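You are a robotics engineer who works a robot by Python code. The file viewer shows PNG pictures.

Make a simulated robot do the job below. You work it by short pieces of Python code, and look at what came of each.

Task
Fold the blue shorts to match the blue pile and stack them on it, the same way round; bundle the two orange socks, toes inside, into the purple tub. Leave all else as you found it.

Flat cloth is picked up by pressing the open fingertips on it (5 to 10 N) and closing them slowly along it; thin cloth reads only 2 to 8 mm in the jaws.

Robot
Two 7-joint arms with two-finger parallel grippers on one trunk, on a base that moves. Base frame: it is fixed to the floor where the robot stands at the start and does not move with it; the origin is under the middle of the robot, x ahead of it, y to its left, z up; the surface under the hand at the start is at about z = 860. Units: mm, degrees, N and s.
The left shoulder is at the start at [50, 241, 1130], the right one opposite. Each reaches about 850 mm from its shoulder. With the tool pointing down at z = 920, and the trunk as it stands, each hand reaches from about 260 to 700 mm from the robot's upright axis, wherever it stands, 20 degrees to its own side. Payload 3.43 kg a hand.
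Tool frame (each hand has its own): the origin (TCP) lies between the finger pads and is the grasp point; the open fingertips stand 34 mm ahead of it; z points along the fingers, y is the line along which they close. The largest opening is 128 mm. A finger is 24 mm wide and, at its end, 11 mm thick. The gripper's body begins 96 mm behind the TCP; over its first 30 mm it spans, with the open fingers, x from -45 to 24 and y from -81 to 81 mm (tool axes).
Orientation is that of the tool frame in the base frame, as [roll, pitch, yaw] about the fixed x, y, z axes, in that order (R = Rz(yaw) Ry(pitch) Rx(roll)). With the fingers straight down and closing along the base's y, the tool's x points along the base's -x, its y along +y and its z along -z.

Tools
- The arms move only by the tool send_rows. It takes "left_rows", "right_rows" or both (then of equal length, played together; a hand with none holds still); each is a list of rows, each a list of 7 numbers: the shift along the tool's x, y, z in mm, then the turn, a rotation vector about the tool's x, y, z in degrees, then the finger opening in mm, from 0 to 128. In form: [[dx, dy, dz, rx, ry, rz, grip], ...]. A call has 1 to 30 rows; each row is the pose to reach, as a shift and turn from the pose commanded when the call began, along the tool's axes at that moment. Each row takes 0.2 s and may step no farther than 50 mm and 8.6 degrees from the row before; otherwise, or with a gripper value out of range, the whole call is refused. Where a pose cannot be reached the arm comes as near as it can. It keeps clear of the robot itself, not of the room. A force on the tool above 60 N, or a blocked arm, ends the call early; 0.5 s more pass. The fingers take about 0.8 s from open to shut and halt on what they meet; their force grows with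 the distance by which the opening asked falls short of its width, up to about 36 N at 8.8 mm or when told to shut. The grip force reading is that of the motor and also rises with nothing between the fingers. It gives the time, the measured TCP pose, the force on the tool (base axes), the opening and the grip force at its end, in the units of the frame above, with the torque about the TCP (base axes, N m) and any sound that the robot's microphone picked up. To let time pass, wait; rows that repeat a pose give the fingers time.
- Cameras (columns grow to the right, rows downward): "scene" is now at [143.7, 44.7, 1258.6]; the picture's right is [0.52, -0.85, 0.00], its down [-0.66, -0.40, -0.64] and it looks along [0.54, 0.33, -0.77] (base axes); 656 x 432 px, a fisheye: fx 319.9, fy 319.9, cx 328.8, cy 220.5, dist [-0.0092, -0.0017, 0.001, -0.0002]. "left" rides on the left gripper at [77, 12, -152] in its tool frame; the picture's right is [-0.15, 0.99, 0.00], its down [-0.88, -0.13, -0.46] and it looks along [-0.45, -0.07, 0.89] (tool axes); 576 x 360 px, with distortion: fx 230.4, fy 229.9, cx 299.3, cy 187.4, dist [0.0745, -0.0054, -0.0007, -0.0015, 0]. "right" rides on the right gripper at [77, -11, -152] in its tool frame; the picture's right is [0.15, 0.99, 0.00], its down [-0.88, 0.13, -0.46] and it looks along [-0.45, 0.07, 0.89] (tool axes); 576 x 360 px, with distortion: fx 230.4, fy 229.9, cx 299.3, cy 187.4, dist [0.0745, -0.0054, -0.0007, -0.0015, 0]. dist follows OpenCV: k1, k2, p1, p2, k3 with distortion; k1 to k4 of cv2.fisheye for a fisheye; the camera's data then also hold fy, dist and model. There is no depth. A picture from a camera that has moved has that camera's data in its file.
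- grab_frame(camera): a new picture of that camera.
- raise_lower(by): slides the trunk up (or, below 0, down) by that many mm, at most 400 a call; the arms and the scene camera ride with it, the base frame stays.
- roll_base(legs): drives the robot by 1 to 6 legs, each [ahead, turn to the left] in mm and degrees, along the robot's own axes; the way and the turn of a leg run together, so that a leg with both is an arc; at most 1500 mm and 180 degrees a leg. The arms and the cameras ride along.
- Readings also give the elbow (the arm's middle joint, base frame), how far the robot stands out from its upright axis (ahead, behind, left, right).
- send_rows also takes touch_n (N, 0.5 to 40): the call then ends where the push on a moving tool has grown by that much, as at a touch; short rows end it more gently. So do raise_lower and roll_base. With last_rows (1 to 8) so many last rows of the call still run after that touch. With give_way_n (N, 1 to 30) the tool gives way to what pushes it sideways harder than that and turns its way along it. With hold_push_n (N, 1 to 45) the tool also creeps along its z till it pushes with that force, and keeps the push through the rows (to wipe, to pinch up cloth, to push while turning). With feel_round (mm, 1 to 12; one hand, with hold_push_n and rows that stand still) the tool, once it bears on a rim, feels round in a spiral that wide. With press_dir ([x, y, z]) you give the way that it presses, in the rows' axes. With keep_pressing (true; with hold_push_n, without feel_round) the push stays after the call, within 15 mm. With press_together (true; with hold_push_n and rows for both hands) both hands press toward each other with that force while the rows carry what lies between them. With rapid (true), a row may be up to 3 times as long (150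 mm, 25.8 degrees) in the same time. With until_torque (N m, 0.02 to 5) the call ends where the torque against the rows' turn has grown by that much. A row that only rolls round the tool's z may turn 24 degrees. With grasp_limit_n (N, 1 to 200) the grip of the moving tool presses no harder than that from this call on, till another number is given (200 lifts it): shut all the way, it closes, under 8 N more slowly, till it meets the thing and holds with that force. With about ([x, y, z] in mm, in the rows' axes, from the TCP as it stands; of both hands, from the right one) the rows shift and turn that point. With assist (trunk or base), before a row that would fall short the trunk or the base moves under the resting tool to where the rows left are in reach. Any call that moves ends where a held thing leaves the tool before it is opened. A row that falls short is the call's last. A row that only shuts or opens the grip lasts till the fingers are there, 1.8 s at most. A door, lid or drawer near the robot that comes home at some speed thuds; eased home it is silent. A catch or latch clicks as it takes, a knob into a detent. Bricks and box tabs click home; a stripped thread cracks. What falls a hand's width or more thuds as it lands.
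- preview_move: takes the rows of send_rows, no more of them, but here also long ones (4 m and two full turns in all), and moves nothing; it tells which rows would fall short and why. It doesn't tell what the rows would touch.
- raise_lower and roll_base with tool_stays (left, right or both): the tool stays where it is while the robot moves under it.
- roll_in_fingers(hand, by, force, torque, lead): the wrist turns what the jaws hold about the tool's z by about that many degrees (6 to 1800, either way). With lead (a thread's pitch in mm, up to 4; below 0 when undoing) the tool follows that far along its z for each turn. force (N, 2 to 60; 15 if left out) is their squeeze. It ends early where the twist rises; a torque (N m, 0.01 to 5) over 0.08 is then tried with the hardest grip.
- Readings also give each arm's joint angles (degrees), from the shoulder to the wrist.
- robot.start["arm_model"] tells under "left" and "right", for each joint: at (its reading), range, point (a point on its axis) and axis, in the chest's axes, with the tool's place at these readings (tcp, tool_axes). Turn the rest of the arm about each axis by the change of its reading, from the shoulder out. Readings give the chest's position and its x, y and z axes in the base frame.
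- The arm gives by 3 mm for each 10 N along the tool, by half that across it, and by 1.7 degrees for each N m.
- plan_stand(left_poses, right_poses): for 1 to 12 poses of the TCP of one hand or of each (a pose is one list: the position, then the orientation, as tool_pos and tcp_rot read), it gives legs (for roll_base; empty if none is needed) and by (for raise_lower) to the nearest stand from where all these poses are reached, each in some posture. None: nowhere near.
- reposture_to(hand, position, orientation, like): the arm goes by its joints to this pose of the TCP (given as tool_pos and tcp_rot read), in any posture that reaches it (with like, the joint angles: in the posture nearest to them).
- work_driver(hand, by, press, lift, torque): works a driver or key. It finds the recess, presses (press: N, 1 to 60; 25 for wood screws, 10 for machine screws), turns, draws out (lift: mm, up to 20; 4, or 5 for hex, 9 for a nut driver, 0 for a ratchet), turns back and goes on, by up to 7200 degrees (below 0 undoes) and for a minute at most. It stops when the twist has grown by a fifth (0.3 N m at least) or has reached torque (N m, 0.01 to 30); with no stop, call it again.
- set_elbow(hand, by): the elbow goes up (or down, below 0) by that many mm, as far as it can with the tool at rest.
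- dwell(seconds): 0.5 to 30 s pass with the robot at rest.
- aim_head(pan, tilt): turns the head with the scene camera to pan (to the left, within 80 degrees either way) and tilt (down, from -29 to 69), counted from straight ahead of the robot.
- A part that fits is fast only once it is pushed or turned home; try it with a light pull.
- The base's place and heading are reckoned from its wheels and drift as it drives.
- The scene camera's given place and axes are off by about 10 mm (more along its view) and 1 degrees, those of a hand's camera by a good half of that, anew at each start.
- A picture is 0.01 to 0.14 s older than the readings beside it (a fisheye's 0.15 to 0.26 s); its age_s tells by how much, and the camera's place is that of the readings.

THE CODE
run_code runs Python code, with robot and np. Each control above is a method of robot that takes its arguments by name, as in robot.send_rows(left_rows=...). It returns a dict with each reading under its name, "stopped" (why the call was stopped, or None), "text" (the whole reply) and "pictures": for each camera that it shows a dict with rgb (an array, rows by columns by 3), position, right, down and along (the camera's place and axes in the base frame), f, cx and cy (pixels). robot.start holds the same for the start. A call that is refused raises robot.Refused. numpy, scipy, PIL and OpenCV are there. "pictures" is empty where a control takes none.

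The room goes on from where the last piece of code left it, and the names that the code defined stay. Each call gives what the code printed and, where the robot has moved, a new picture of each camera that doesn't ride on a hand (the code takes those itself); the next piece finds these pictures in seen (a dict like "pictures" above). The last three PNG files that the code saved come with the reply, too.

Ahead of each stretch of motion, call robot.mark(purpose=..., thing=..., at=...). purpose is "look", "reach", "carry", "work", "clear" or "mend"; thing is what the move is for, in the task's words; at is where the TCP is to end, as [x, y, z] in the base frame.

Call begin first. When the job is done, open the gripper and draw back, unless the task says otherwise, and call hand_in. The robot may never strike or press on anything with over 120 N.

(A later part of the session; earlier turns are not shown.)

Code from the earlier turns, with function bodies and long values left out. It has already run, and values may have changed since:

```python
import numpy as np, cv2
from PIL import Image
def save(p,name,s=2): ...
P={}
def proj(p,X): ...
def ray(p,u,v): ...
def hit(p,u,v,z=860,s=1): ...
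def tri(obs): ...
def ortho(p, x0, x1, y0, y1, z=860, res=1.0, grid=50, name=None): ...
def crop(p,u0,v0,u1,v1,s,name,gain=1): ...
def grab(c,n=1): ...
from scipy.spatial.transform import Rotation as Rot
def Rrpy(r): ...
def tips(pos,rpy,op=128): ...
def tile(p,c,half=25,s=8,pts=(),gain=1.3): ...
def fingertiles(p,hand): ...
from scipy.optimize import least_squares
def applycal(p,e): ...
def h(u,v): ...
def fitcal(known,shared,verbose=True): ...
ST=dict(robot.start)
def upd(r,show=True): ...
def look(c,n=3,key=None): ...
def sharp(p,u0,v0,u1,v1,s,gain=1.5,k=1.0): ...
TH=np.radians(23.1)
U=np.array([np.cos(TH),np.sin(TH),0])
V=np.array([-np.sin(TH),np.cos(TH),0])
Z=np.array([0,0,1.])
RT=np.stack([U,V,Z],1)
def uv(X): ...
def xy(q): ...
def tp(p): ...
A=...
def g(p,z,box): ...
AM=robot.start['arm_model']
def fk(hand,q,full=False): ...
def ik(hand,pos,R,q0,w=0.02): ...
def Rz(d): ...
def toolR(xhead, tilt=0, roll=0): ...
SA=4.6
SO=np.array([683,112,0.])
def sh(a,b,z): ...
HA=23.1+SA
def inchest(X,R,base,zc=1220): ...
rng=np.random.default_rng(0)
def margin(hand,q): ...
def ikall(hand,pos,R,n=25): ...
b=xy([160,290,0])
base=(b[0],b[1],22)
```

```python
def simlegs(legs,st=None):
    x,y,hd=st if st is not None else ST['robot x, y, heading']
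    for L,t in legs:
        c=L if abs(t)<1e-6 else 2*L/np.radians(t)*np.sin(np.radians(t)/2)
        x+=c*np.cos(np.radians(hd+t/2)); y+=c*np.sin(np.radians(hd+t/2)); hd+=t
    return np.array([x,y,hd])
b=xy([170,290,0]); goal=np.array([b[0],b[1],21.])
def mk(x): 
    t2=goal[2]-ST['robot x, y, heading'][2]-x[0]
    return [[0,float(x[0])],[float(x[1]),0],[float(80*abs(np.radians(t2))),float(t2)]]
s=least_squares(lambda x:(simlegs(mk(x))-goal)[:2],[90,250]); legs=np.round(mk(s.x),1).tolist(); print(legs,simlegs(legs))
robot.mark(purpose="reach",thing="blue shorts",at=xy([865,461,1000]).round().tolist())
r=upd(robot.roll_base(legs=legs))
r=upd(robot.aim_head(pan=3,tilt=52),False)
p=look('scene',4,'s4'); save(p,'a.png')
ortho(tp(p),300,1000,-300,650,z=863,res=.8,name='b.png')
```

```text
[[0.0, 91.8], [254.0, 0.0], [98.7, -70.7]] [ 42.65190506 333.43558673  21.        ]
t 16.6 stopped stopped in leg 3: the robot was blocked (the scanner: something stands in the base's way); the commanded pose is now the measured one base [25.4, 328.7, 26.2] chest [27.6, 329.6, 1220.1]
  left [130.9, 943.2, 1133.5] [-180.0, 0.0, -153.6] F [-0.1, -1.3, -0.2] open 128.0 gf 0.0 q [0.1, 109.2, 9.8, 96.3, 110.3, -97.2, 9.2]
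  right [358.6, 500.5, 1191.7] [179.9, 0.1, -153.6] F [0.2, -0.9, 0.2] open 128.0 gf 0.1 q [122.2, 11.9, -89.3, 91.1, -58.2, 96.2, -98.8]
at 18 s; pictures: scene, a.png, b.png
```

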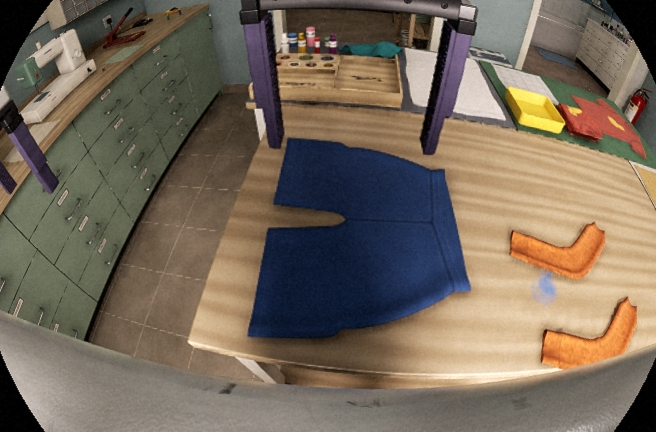

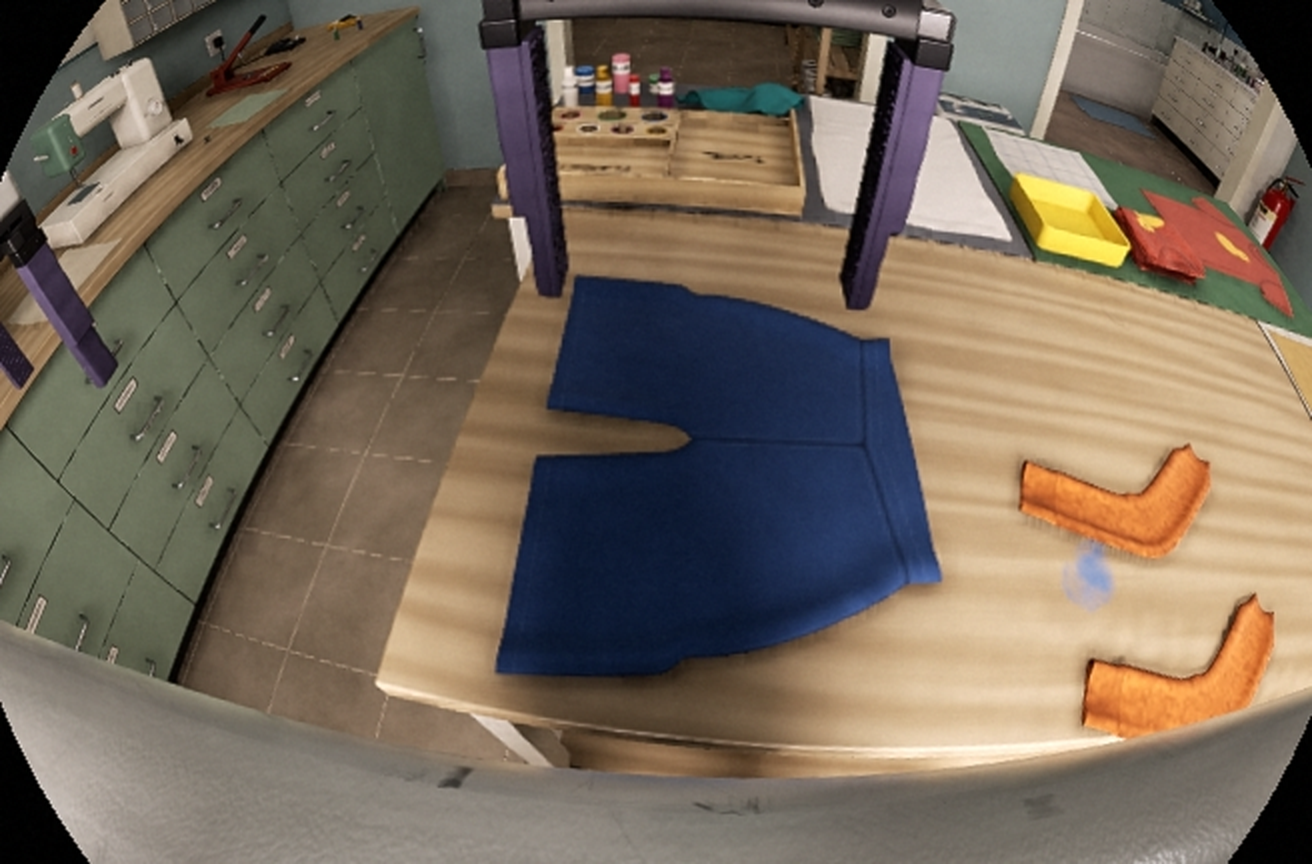

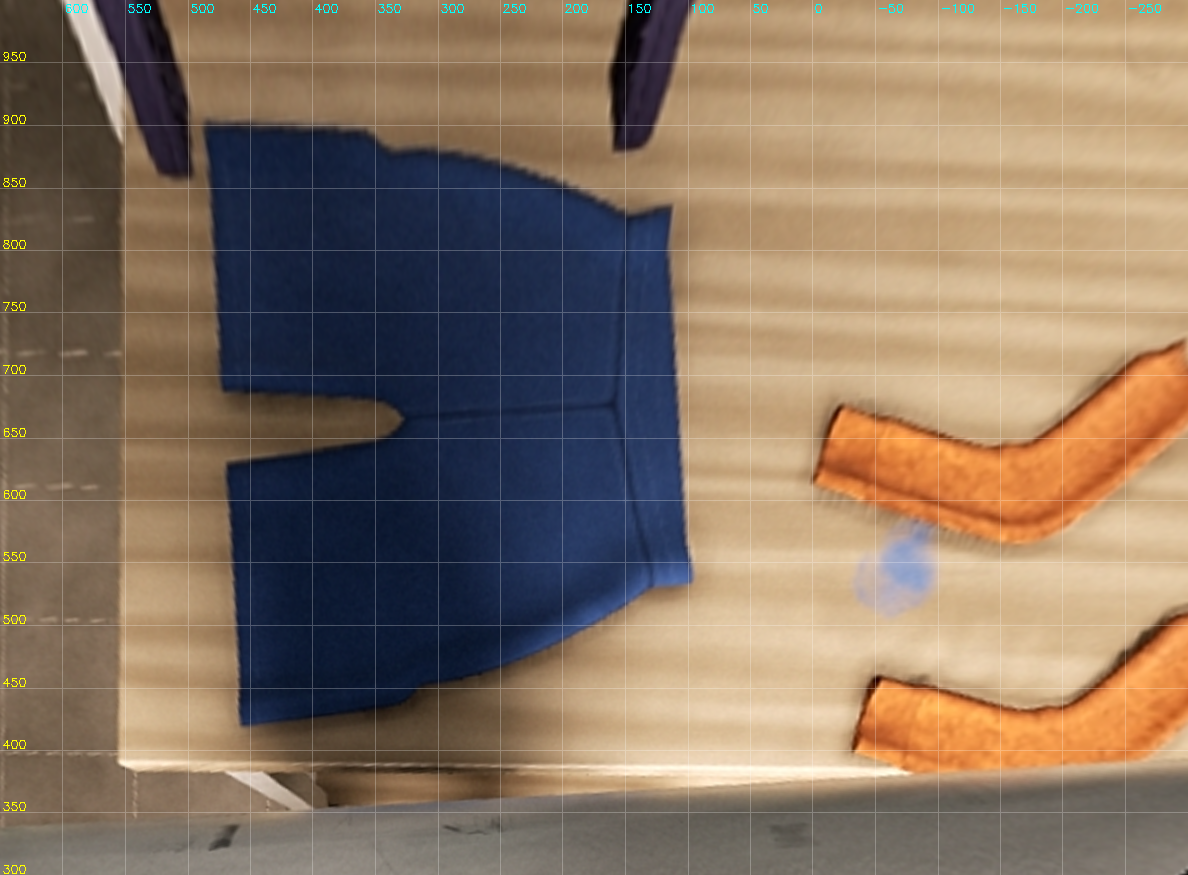

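```python
from scipy.spatial.transform import Slerp
from scipy.interpolate import CubicSpline
def cur(hand): return np.array(ST[hand+'_tool_pos'],float),Rrpy(ST[hand+'_tcp_rot'])
def torows(hand,poses,ref=None):
    p0,R0=ref if ref is not None else cur(hand)
    return [[*np.round(R0.T@(p-p0),2).tolist(),*np.round(Rot.from_matrix(R0.T@R).as_rotvec(degrees=True),3).tolist(),float(round(g,1))] for p,R,g in poses]
def ease(n,k=.6):
    t=np.arange(1,n+1)/n; return (1-k)*t+k*(1-np.cos(np.pi*t))/2
def path(keys,n,k=.6,ts=None):
    # keys: list of (pos,R,grip); smooth curve through them, n rows
    Pp=np.array([q[0] for q in keys]); Rs=Rot.from_matrix([q[1] for q in keys]); G=[q[2] for q in keys]
    if ts is None:
        d=[max(np.linalg.norm(Pp[i+1]-Pp[i])/50,(Rs[i].inv()*Rs[i+1]).magnitude()*57.3/8.6,.05) for i in range(len(keys)-1)]
        ts=np.r_[0,np.cumsum(d)]/sum(d)
    t=np.clip(ease(n,k),0,1); ts=np.array(ts,float); ts[-1]=1
    from scipy.interpolate import PchipInterpolator
    pp=PchipInterpolator(ts,Pp)(t); RR=Slerp(ts,Rs)(t).as_matrix(); gg=np.interp(t,ts,G)
    return list(zip(pp,RR,gg))
def steps(hand,poses):
    p,R=cur(hand); a=b=0
    for q,S,g in poses:
        a=max(a,np.linalg.norm(q-p)); b=max(b,Rot.from_matrix(R.T@S).magnitude()*57.3); p,R=q,S
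    return round(a,1),round(b,1)
def args(L=None,R=None):
    d={}
    if L is not None: d['left_rows']=torows('left',L)
    if R is not None: d['right_rows']=torows('right',R)
    return d
def prev(L=None,R=None):
    print('steps',L and steps('left',L),R and steps('right',R)); r=robot.preview_move(**args(L,R)); print(r['text'][:1500]); return r
def go(L=None,R=None,show=True,**kw):
    r=upd(robot.send_rows(**args(L,R),**kw),show)
    extra=[l for l in r['text'].split('\n') if l.split(':')[0] not in r]
    if extra: print('  >>',extra)
    return r
def here(hand,g=None): return (*cur(hand),ST[hand+'_opening'] if g is None else g)
def tcp_for(contact,R,low=True):
    # TCP so that the lowest fingertip edge (mid between the fingers) is at contact
    sx=0 if abs(R[2,0])<0.03 or not low else -np.sign(R[2,0])
    return np.array(contact,float)-R@np.array([12*sx,0,34])
SA=3.6; SO=np.array([684.5,104.5,0]); HA=23.1+SA
RL=toolR(HA+90+45,30); RR=toolR(HA-90-25+180,-12)
print(RL[:,1].round(2),RL[:,2].round(2),RR[:,1].round(2),RR[:,2].round(2))
GL=sh(207,334,863); GR=sh(115,28,863)
base=ST['robot x, y, heading']; cb=(ST['chest position'][0],ST['chest position'][1],base[2])
print(ik('left',*inchest(tcp_for(GL,RL),RL,cb),np.array([70,15,-50,25,75,-72,-58.])))
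print(ik('right',*inchest(tcp_for(GR,RR),RR,cb),np.array([80,26,-93,53,-73,61,-50.])))
Lp=path([here('left'),(tcp_for(GL+[-60,40,130],RL),RL,70),(tcp_for(GL+[0,0,45],RL),RL,52)],18)
Rp=path([here('right'),(tcp_for(GR+[-40,-10,140],RR),RR,70),(tcp_for(GR+[0,0,45],RR),RR,52)],18)
prev(Lp,Rp)
```

```text
[0.31 0.95 0.  ] [ 0.47 -0.16 -0.87] [1.   0.03 0.  ] [-0.01  0.21 -0.98]
(array([ 69.09077288,   9.51735334, -52.90495769,  32.46276437,
        66.68050872, -62.73770918, -31.95694472]), np.float64(0.013693225822549487))
(array([ 84.63366197,  22.22990027, -99.235376  ,  48.52694343,
       -78.16907818,  69.10605835, -41.45719756]), np.float64(0.00283824484919294))
steps (np.float64(41.9), 4.9) (np.float64(34.0), 9.9)
left hand would fall short: row 12, 13, 14, 15, 16, 17, 18 (row 12: joint 1, 2 at its end (1 is at the shoulder); short by 9.0 mm and 1.0 degrees; another posture of the arm reaches the last pose; with assist the robot looks for a place from which the rows are in reach)
at 18 s; pictures: scene
```

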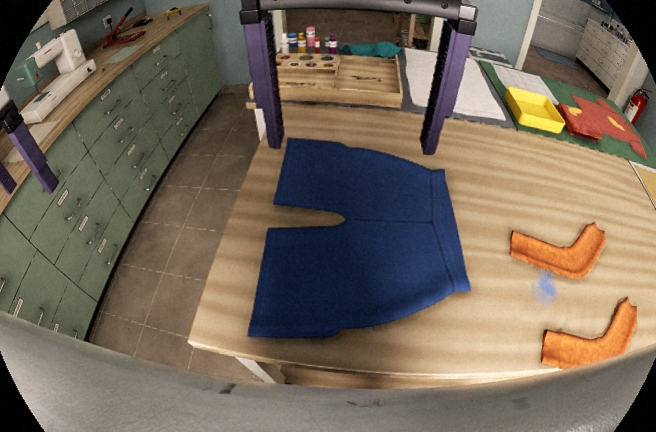

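```python
def rpy(R): return Rot.from_matrix(R).as_euler('xyz',degrees=True).round(2).tolist()
Rp=path([here('right'),(tcp_for(GR+[-40,-10,160],RR),RR,64),(tcp_for(GR+[0,0,80],RR),RR,52)],18,ts=[0,.82,1],k=.4)
print(steps('right',Rp))
robot.mark(purpose="reach",thing="blue shorts",at=Rp[-1][0].round().tolist())
go(None,Rp,show=False)
pl=tcp_for(GL+[0,0,80],RL)
robot.mark(purpose="reach",thing="blue shorts",at=pl.round().tolist())
r=upd(robot.reposture_to(hand='left',position=pl.round(1).tolist(),orientation=rpy(RL),like=[80,16,-65,42,78,-68,-32]))
def marks(p,pts,s=2,name=None,gain=1.2):
    a=cv2.resize(np.clip(p['rgb']*float(gain),0,255).astype(np.uint8),None,fx=s,fy=s,interpolation=cv2.INTER_CUBIC)
    for X in pts:
        q=proj(p,X)
        if np.isfinite(q).all(): cv2.circle(a,(int((q[0]+.5)*s),int((q[1]+.5)*s)),3,(0,255,0),-1)
    if name: Image.fromarray(a).save(name)
    return a
corn=[sh(242,368,863),sh(152,0,863),sh(30,368,863),sh(-30,368,863),sh(-152,0,863),sh(-242,368,863),sh(0,223,863)]
marks(look('left',2,'l5'),corn+[GL],name='a.png'); marks(look('right',3,'r5'),corn+[GR],name='b.png')
```

```text
(np.float64(26.1), 9.6)
Traceback (most recent call last):
  File "code15", line 6, in <module>
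    go(None,Rp,show=False)
    ~~^^^^^^^^^^^^^^^^^^^^
  File "code14", line 33, in go
    r=upd(robot.send_rows(**args(L,R),**kw),show)
          ~~~~~~~~~~~~~~~^^^^^^^^^^^^^^^^^^
Refused: row 6 steps farther than a row can; nothing moved
at 18 s; pictures: scene
```

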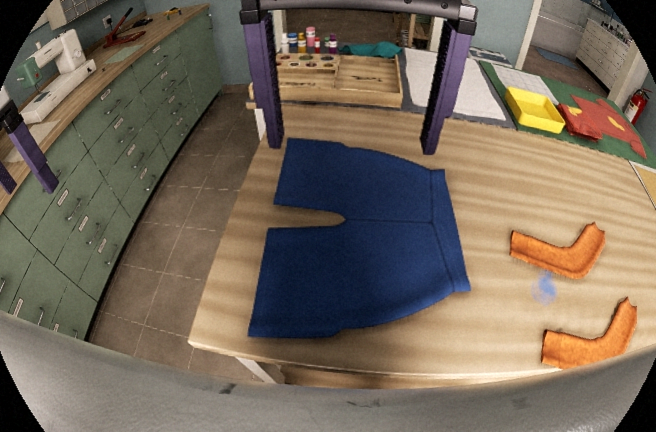

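```python
Rp=path([here('right'),(tcp_for(GR+[-40,-10,160],RR),RR,64),(tcp_for(GR+[0,0,80],RR),RR,52)],21,ts=[0,.85,1],k=.3)
print(steps('right',Rp))
robot.mark(purpose="reach",thing="blue shorts",at=Rp[-1][0].round().tolist())
go(None,Rp,show=False)
pl=tcp_for(GL+[0,0,80],RL)
robot.mark(purpose="reach",thing="blue shorts",at=pl.round().tolist())
r=upd(robot.reposture_to(hand='left',position=pl.round(1).tolist(),orientation=rpy(RL),like=[80,16,-65,42,78,-68,-32]))
def marks(p,pts,s=2,name=None,gain=1.2):
    a=cv2.resize(np.clip(p['rgb']*float(gain),0,255).astype(np.uint8),None,fx=s,fy=s,interpolation=cv2.INTER_CUBIC)
    for X in pts:
        q=proj(p,X)
        if np.isfinite(q).all(): cv2.circle(a,(int((q[0]+.5)*s),int((q[1]+.5)*s)),3,(0,255,0),-1)
    if name: Image.fromarray(a).save(name)
    return a
corn=[sh(242,368,863),sh(152,0,863),sh(30,368,863),sh(-30,368,863),sh(-152,0,863),sh(-242,368,863),sh(0,223,863)]
marks(look('left',2,'l5'),corn+[GL],name='a.png'); marks(look('right',3,'r5'),corn+[GR],name='b.png')
```

```text
(np.float64(25.7), 7.5)
t 27.3 stopped None base [25.4, 328.7, 26.2] chest [27.7, 329.6, 1219.7]
  left [617.5, 757.2, 978.4] [180.0, 30.2, 161.7] F [0.3, -1.5, -0.1] open 128.0 gf 0.0 q [77.2, 14.0, -62.0, 40.3, 75.2, -68.0, -24.6]
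  right [678.6, 445.6, 978.8] [-179.9, -11.8, 91.6] F [0.4, -0.6, 0.6] open 51.9 gf 0.0 q [97.8, 23.1, -110.7, 52.5, -65.6, 71.6, -40.4]
at 27 s; pictures: scene, a.png, b.png
```

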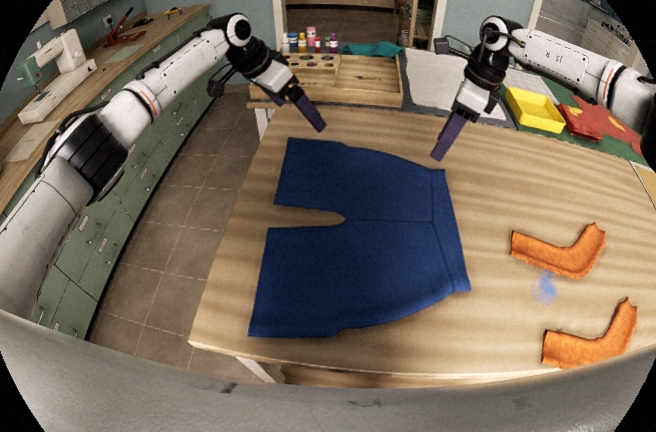

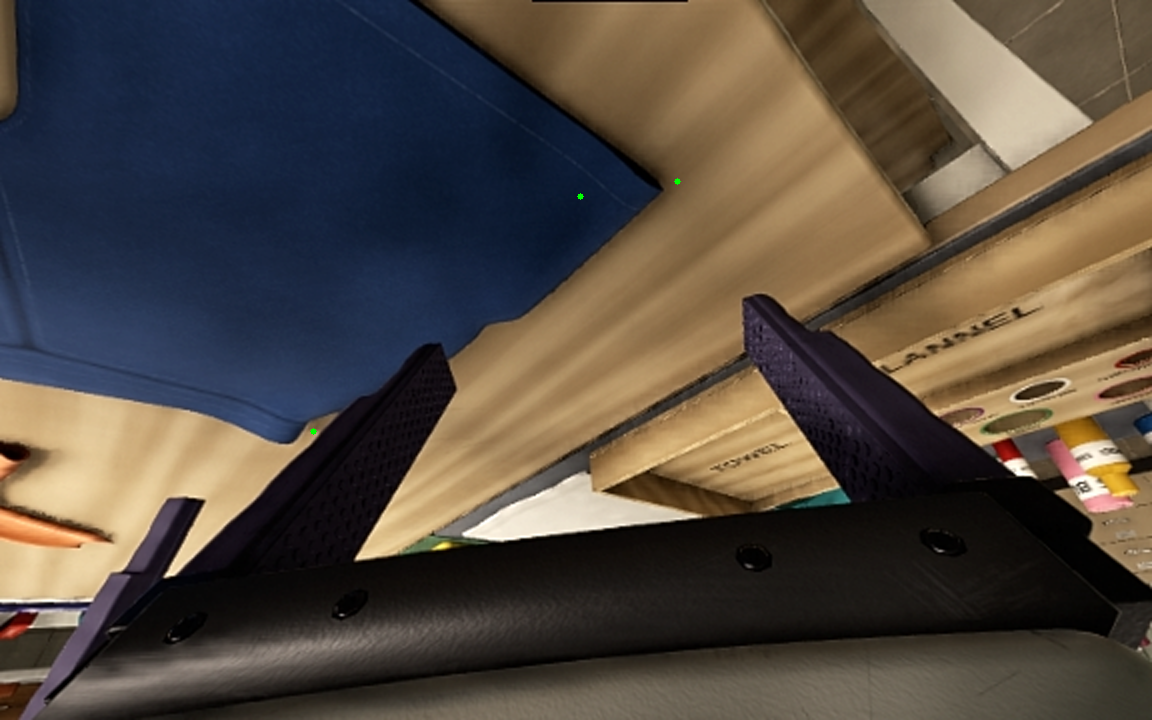

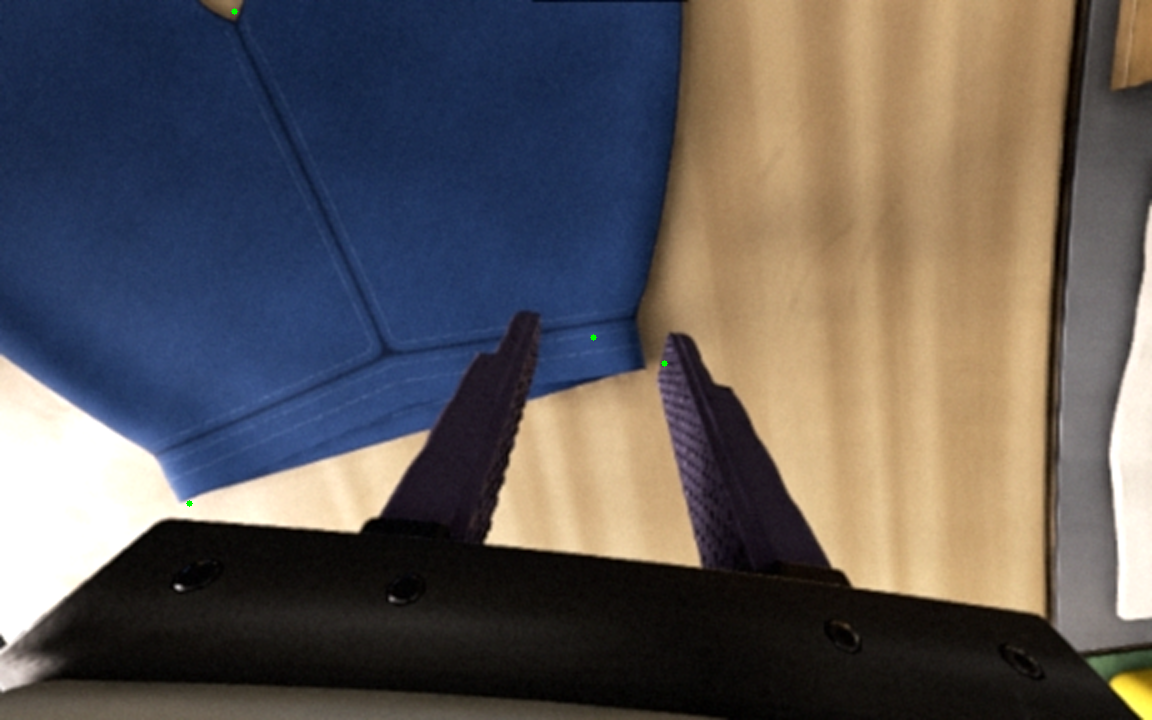

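```python
def toSh(X): return Rz(-SA)@(uv(X)-SO)
for n,o in dict(hemF=[(P['s4'],577,276,2),(P['l5'],663,188,2)],wF=[(P['s4'],888,339,2),(P['l5'],290,442,2),(P['r5'],646,369,2)],
   sF=[(P['s4'],862,340,2),(P['r5'],637,318,2)],wN=[(P['s4'],941,581,2),(P['r5'],182,501,2)],sC=[(P['s4'],864,445,2),(P['r5'],385,353,2),(P['l5'],27,346,2),(P['l3'],546,431,2)],
   cr=[(P['s4'],691,439,2),(P['r5'],237,21,2),(P['l3'],677,350,2)],hemNi=[(P['s4'],536,457,2),(P['l3'],801,238,2)],hemFi=[(P['s4'],548,409,2),(P['l3'],832,291,2)]).items():
    X,e=tri(o); print(n,toSh(X).round(1),e)
print(toSh(hit(P['s4'],497,673,866,2)),toSh(hit(P['l5'],663,188,864,2)))
Image.fromarray(sharp(P['l5'],180,0,400,140,5,gain=2,k=.5)).save('a.png')
Image.fromarray(sharp(P['l5'],0,140,240,290,5,gain=1.3,k=.5)).save('b.png')
```

```text
hemF [235.  364.1 867.6] [1.2, 1.2]
wF [138.4   4.  876. ] [2.6, 1.8, 1.5]
sF [143.5  32.2 864.2] [0.7, 0.7]
wN [-151.8    3.2  865.9] [0.0, 0.0]
sC [ -3.7  55.8 863.2] [1.5, 1.8, 2.0, 3.9]
cr [ -2.  223.7 858. ] [0.5, 1.8, 2.2]
hemNi [-30.6 369.1 858.3] [0.7, 0.7]
hemFi [ 33.9 371.  852.6] [3.0, 3.0]
[-243.48797614  366.53359651  866.        ] [238.41324147 361.75813302 864.        ]
at 27 s; pictures: a.png, b.png
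```

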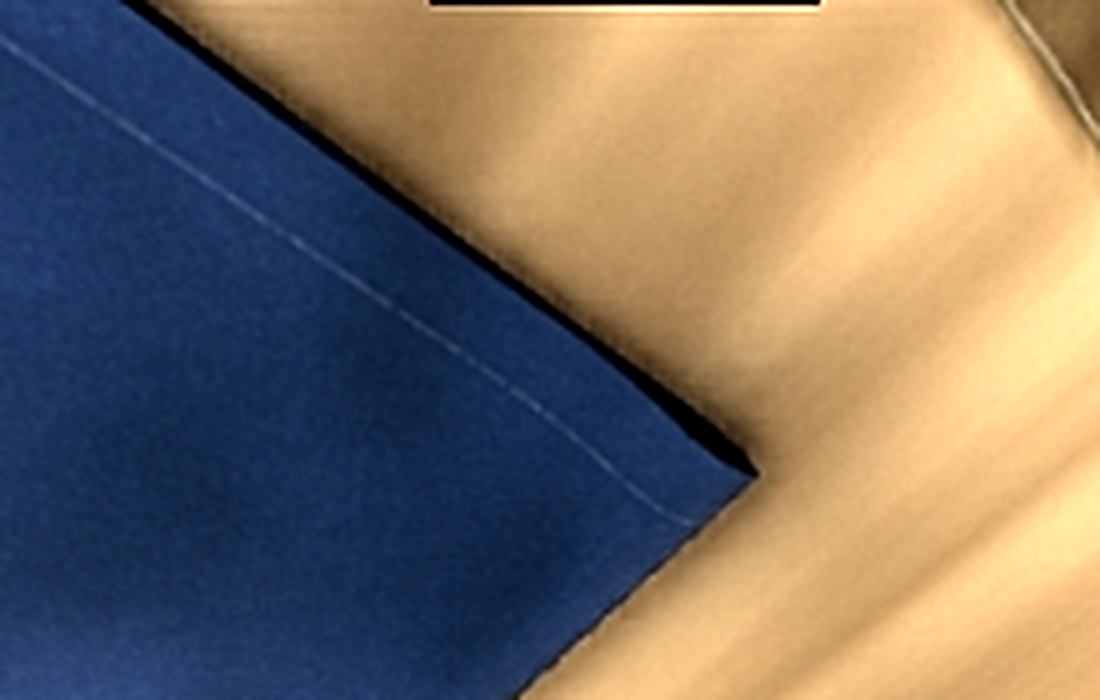

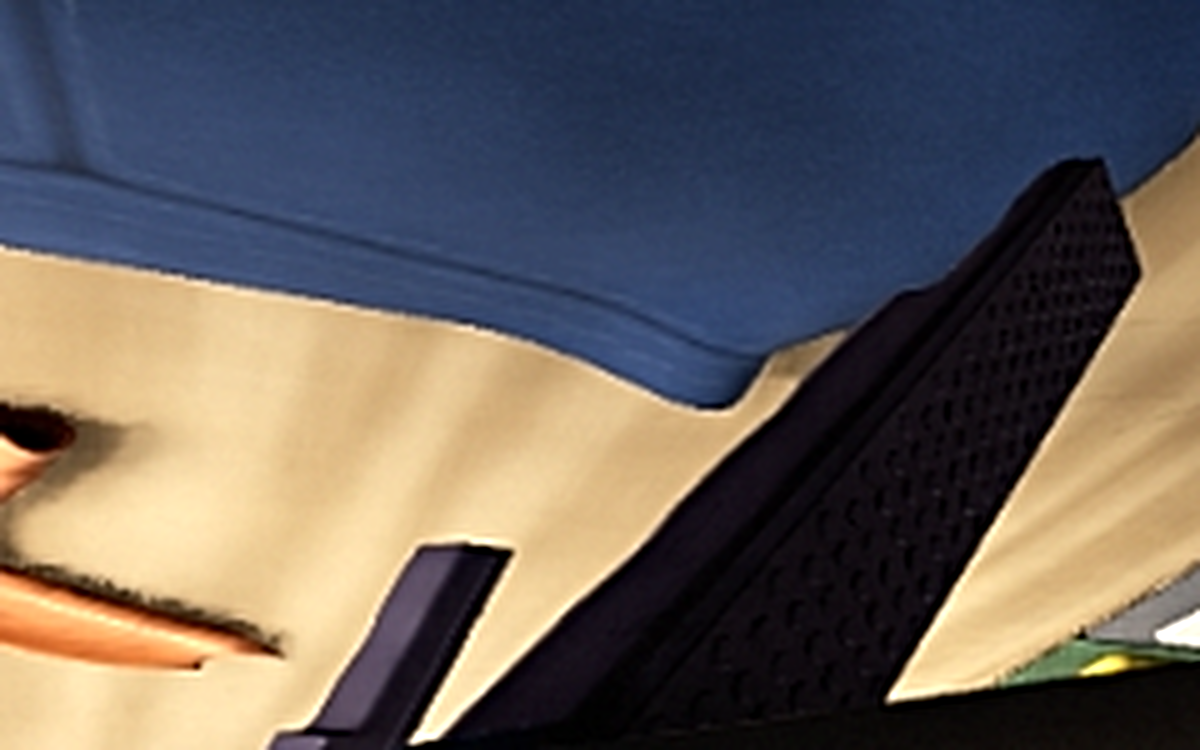

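```python
GL=sh(202,329,868); GR=sh(101,26,868)
Lp=path([here('left'),(tcp_for(GL+[0,0,25],RL),RL,52),(tcp_for(GL,RL),RL,52)],7,ts=[0,.6,1])
Rp=path([here('right'),(tcp_for(GR+[0,0,25],RR),RR,52),(tcp_for(GR,RR),RR,52)],7,ts=[0,.6,1])
prev(Lp,Rp)
robot.mark(purpose="reach",thing="blue shorts",at=Lp[-1][0].round().tolist())
go(Lp,Rp)
marks(look('left',1),[],name='a.png',gain=1.5); marks(look('right',2),[],name='b.png')
```

```text
steps (np.float64(14.8), 0.1) (np.float64(15.3), 0.1)
every row is in reach
t 29.0 stopped None base [25.4, 328.7, 26.2] chest [27.7, 329.6, 1220.2]
  left [614.6, 751.8, 903.7] [179.9, 30.0, 161.6] F [-0.6, -0.3, -0.1] open 52.4 gf 0.1 q [70.7, 12.0, -61.9, 36.7, 73.4, -61.2, -27.9]
  right [667.3, 438.4, 903.7] [-179.9, -11.8, 91.6] F [-0.8, 0.1, 1.0] open 51.9 gf 0.1 q [91.9, 24.3, -113.9, 55.8, -67.1, 62.8, -39.5]
at 29 s; pictures: scene, a.png, b.png
```

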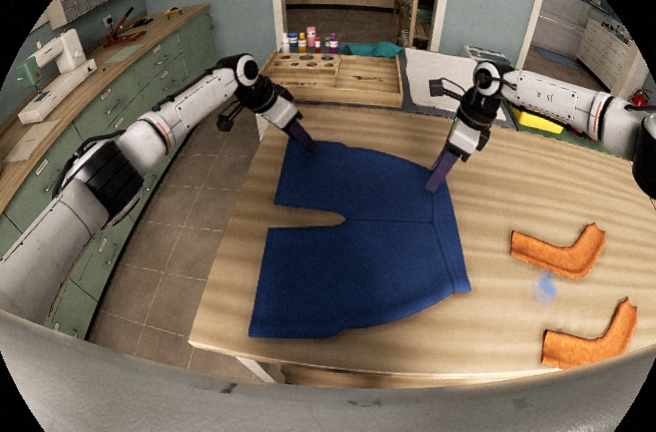

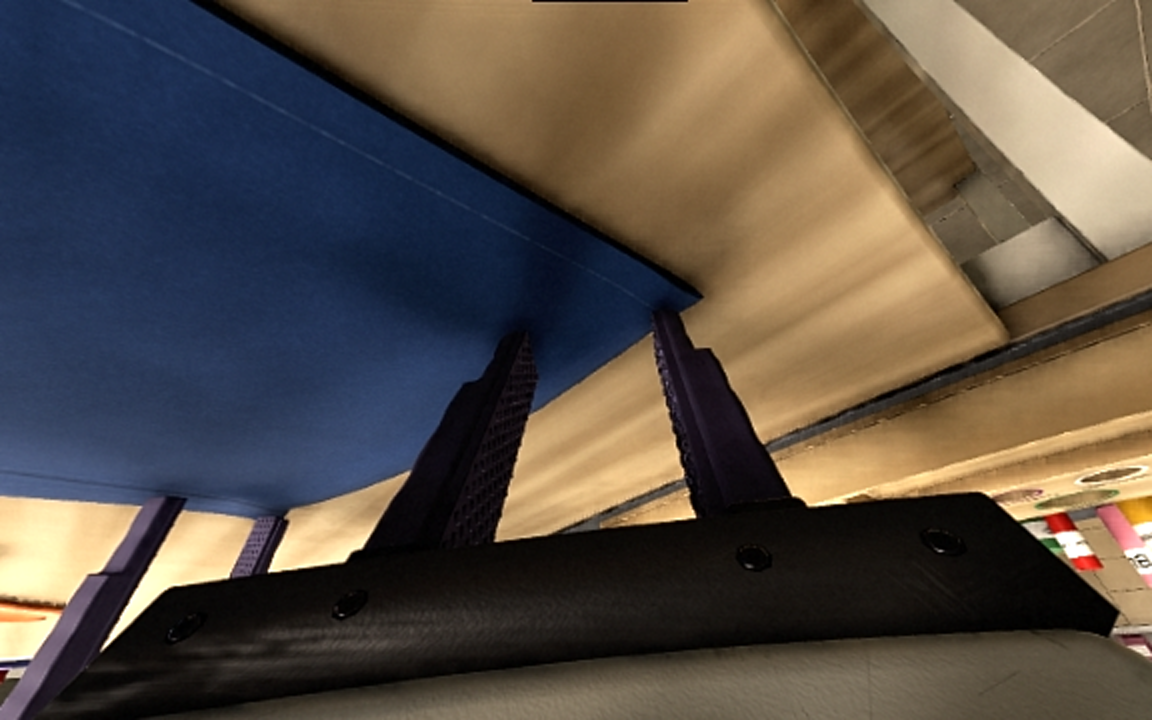

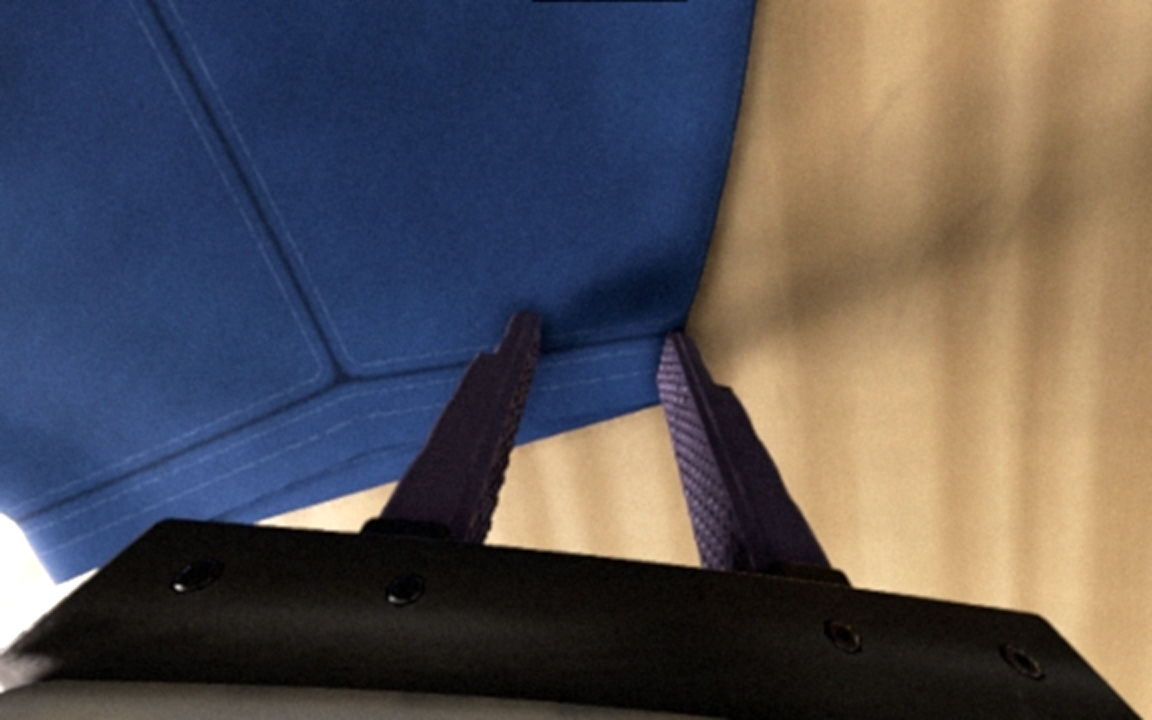

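```python
def pinch_rows(hand,g0,shift,pre=np.zeros(3),nstill=6,nclose=8,nend=3):
    p,R=cur(hand); out=[]
    for i in range(nstill): out.append((p+pre*min(1,(i+1)/2),R,g0))
    for i in range(1,nclose+nend+1):
        g=max(0,g0*(1-i/nclose)); f=np.clip((i-1)/nclose,0,1)
        out.append((p+pre+shift*f,R,g))
    return out
hx=RL[:,0].copy(); hx[2]=0; hx/=np.linalg.norm(hx)
Lp=pinch_rows('left',52,-RL[:,1]*22,pre=hx*7-RL[:,1]*2); Rp=pinch_rows('right',52,-RR[:,1]*22,pre=-RR[:,1]*3)
robot.mark(purpose="work",thing="blue shorts",at=Lp[-1][0].round().tolist())
go(Lp,Rp,hold_push_n=8)
marks(look('left',1),[],name='a.png',gain=1.8); marks(look('right',2),[],name='b.png')
def low(hand):
    p,R=cur(hand); sx=-np.sign(R[2,0]) if abs(R[2,0])>.03 else 0; return p+R@np.array([12*sx,0,34])
print(toSh(low('left')),toSh(low('right')))
```

```text
t 33.0 stopped None base [25.4, 328.7, 26.2] chest [26.4, 329.1, 1220.2]
  left [608.4, 730.6, 897.5] [179.6, 30.6, 161.8] F [1.6, 3.6, 9.0] open 3.4 gf 36.9 q [67.9, 14.2, -62.8, 45.2, 70.4, -60.3, -21.2]
  right [643.5, 440.5, 898.8] [179.5, -12.3, 91.9] F [3.1, -0.5, 8.5] open 7.0 gf 5.3 q [93.0, 26.7, -115.1, 64.3, -69.8, 59.4, -33.8]
[187.19910934 313.26027888 862.12698727] [ 81.488046    38.88671847 863.02535073]
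at 33 s; pictures: scene, a.png, b.png
```

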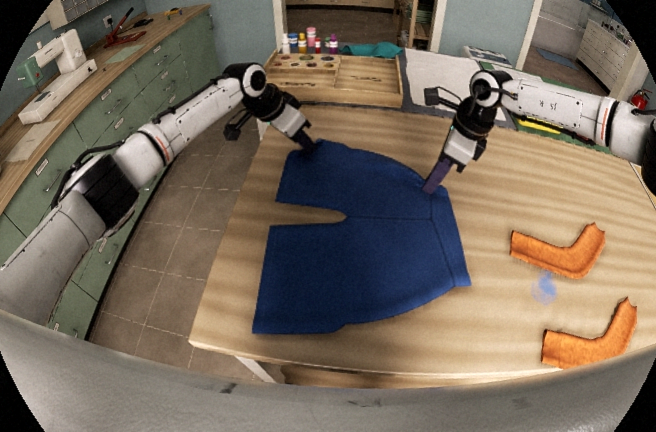

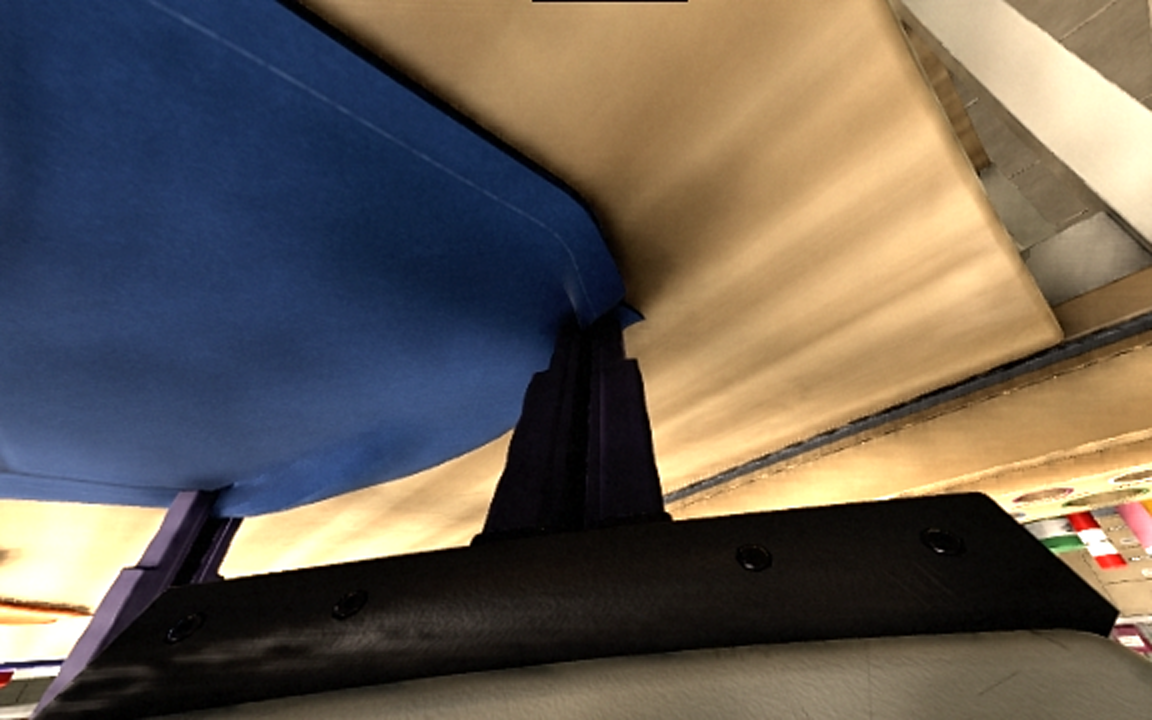

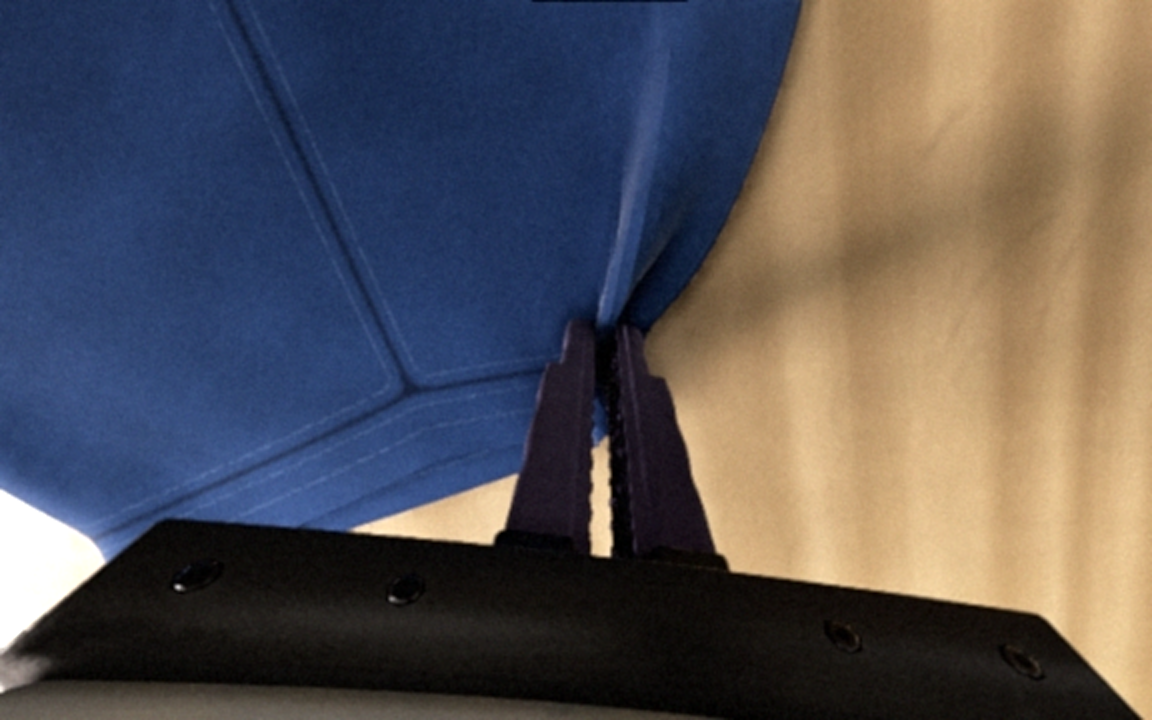

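```python
p=look('scene',3,'s6')
def orthoS(p,a0,a1,b0,b1,z=863,res=.6,name=None,gain=1.5):
    B=RT@Rz(SA); q=dict(p); q['rgb']=np.clip(p['rgb']*float(gain),0,255).astype(np.uint8)
    q['position']=B.T@(p['position']-xy(SO))
    for k in('right','down','along'): q[k]=B.T@p[k]
    return ortho(q,a0,a1,b0,b1,z=z,res=res,name=name)
orthoS(p,-300,280,-80,450,name='a.png')
r6=look('right',2,'r6'); print('seamC',toSh(hit(r6,409,387,863,2)))
cL=toSh(low('left')); cR=toSh(low('right')); a0=2.
def foldpose(hand,ph):
    c=np.cos(np.radians(ph)); s_=np.sin(np.radians(ph)); f=ph/180
    c0=cL if hand=='left' else cR; r=c0[0]-a0
    if hand=='left': R=toolR(HA+135-90*f,30-10*f,-30*f)
    else: R=toolR(HA+65+50*f,-12+6*f,-30*f)
    k=.85 if hand=='left' else .95
    X=sh(a0+r*c,c0[1]+(-3 if hand=='left' else 3)*s_,862.5+k*r*s_+14*f)
    return tcp_for(X,R),R,0
phs=np.r_[3,8,np.linspace(15,165,16),172,177,180]
FL=[foldpose('left',x) for x in phs]; FR=[foldpose('right',x) for x in phs]
prev(FL,FR); print(phs)
```

```text
seamC [  4.02781459  56.24034359 863.        ]
steps (np.float64(33.0), 4.7) (np.float64(15.2), 3.1)
every row is in reach
[  3.   8.  15.  25.  35.  45.  55.  65.  75.  85.  95. 105. 115. 125.
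 135. 145. 155. 165. 172. 177. 180.]
at 33 s; pictures: scene, a.png
```

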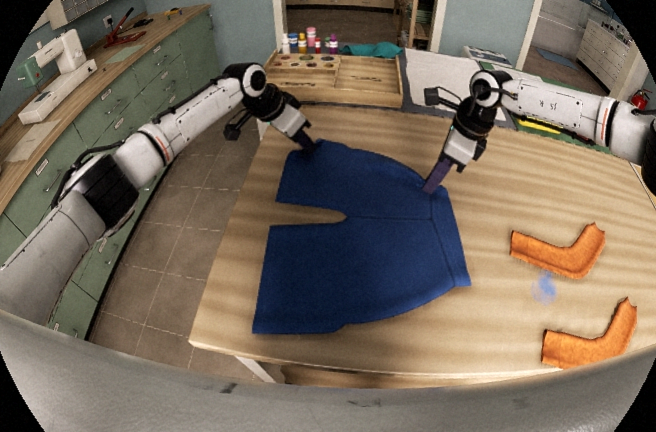

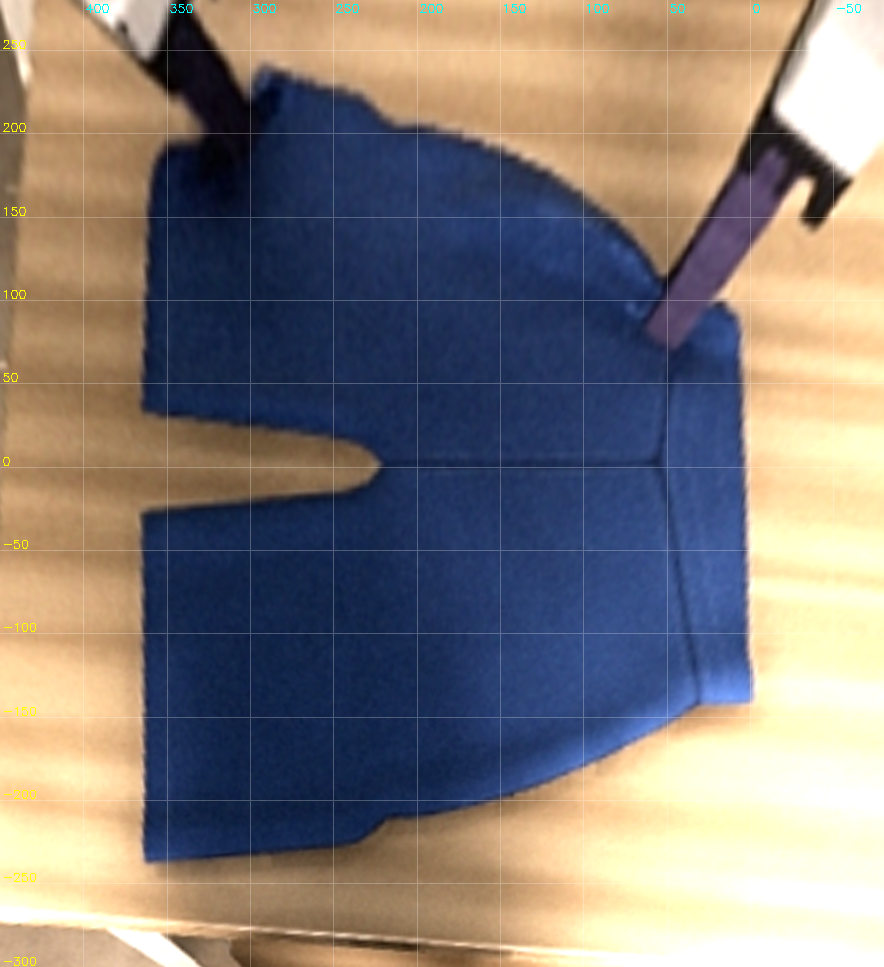

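```python
robot.mark(purpose="work",thing="blue shorts",at=FL[-1][0].round().tolist())
go(FL[:10],FR[:10])
save(look('scene',2),'c.png'); marks(look('left',1),[],name='a.png',gain=1.6); marks(look('right',2),[],name='b.png')
```

```text
t 35.7 stopped None base [25.5, 328.7, 26.2] chest [27.7, 329.6, 1220.5]
  left [457.8, 648.4, 1055.4] [166.8, 25.1, 119.2] F [0.9, -1.3, 1.6] open 3.4 gf 35.9 q [72.9, 36.8, -59.0, 99.7, 79.7, -83.9, -27.0]
  right [566.4, 408.3, 974.1] [166.6, -9.2, 115.2] F [-0.3, -1.8, 0.6] open 4.8 gf 36.2 q [108.8, 40.9, -118.5, 102.3, -86.6, 57.1, -28.3]
at 36 s; pictures: scene, c.png, a.png, b.png
```

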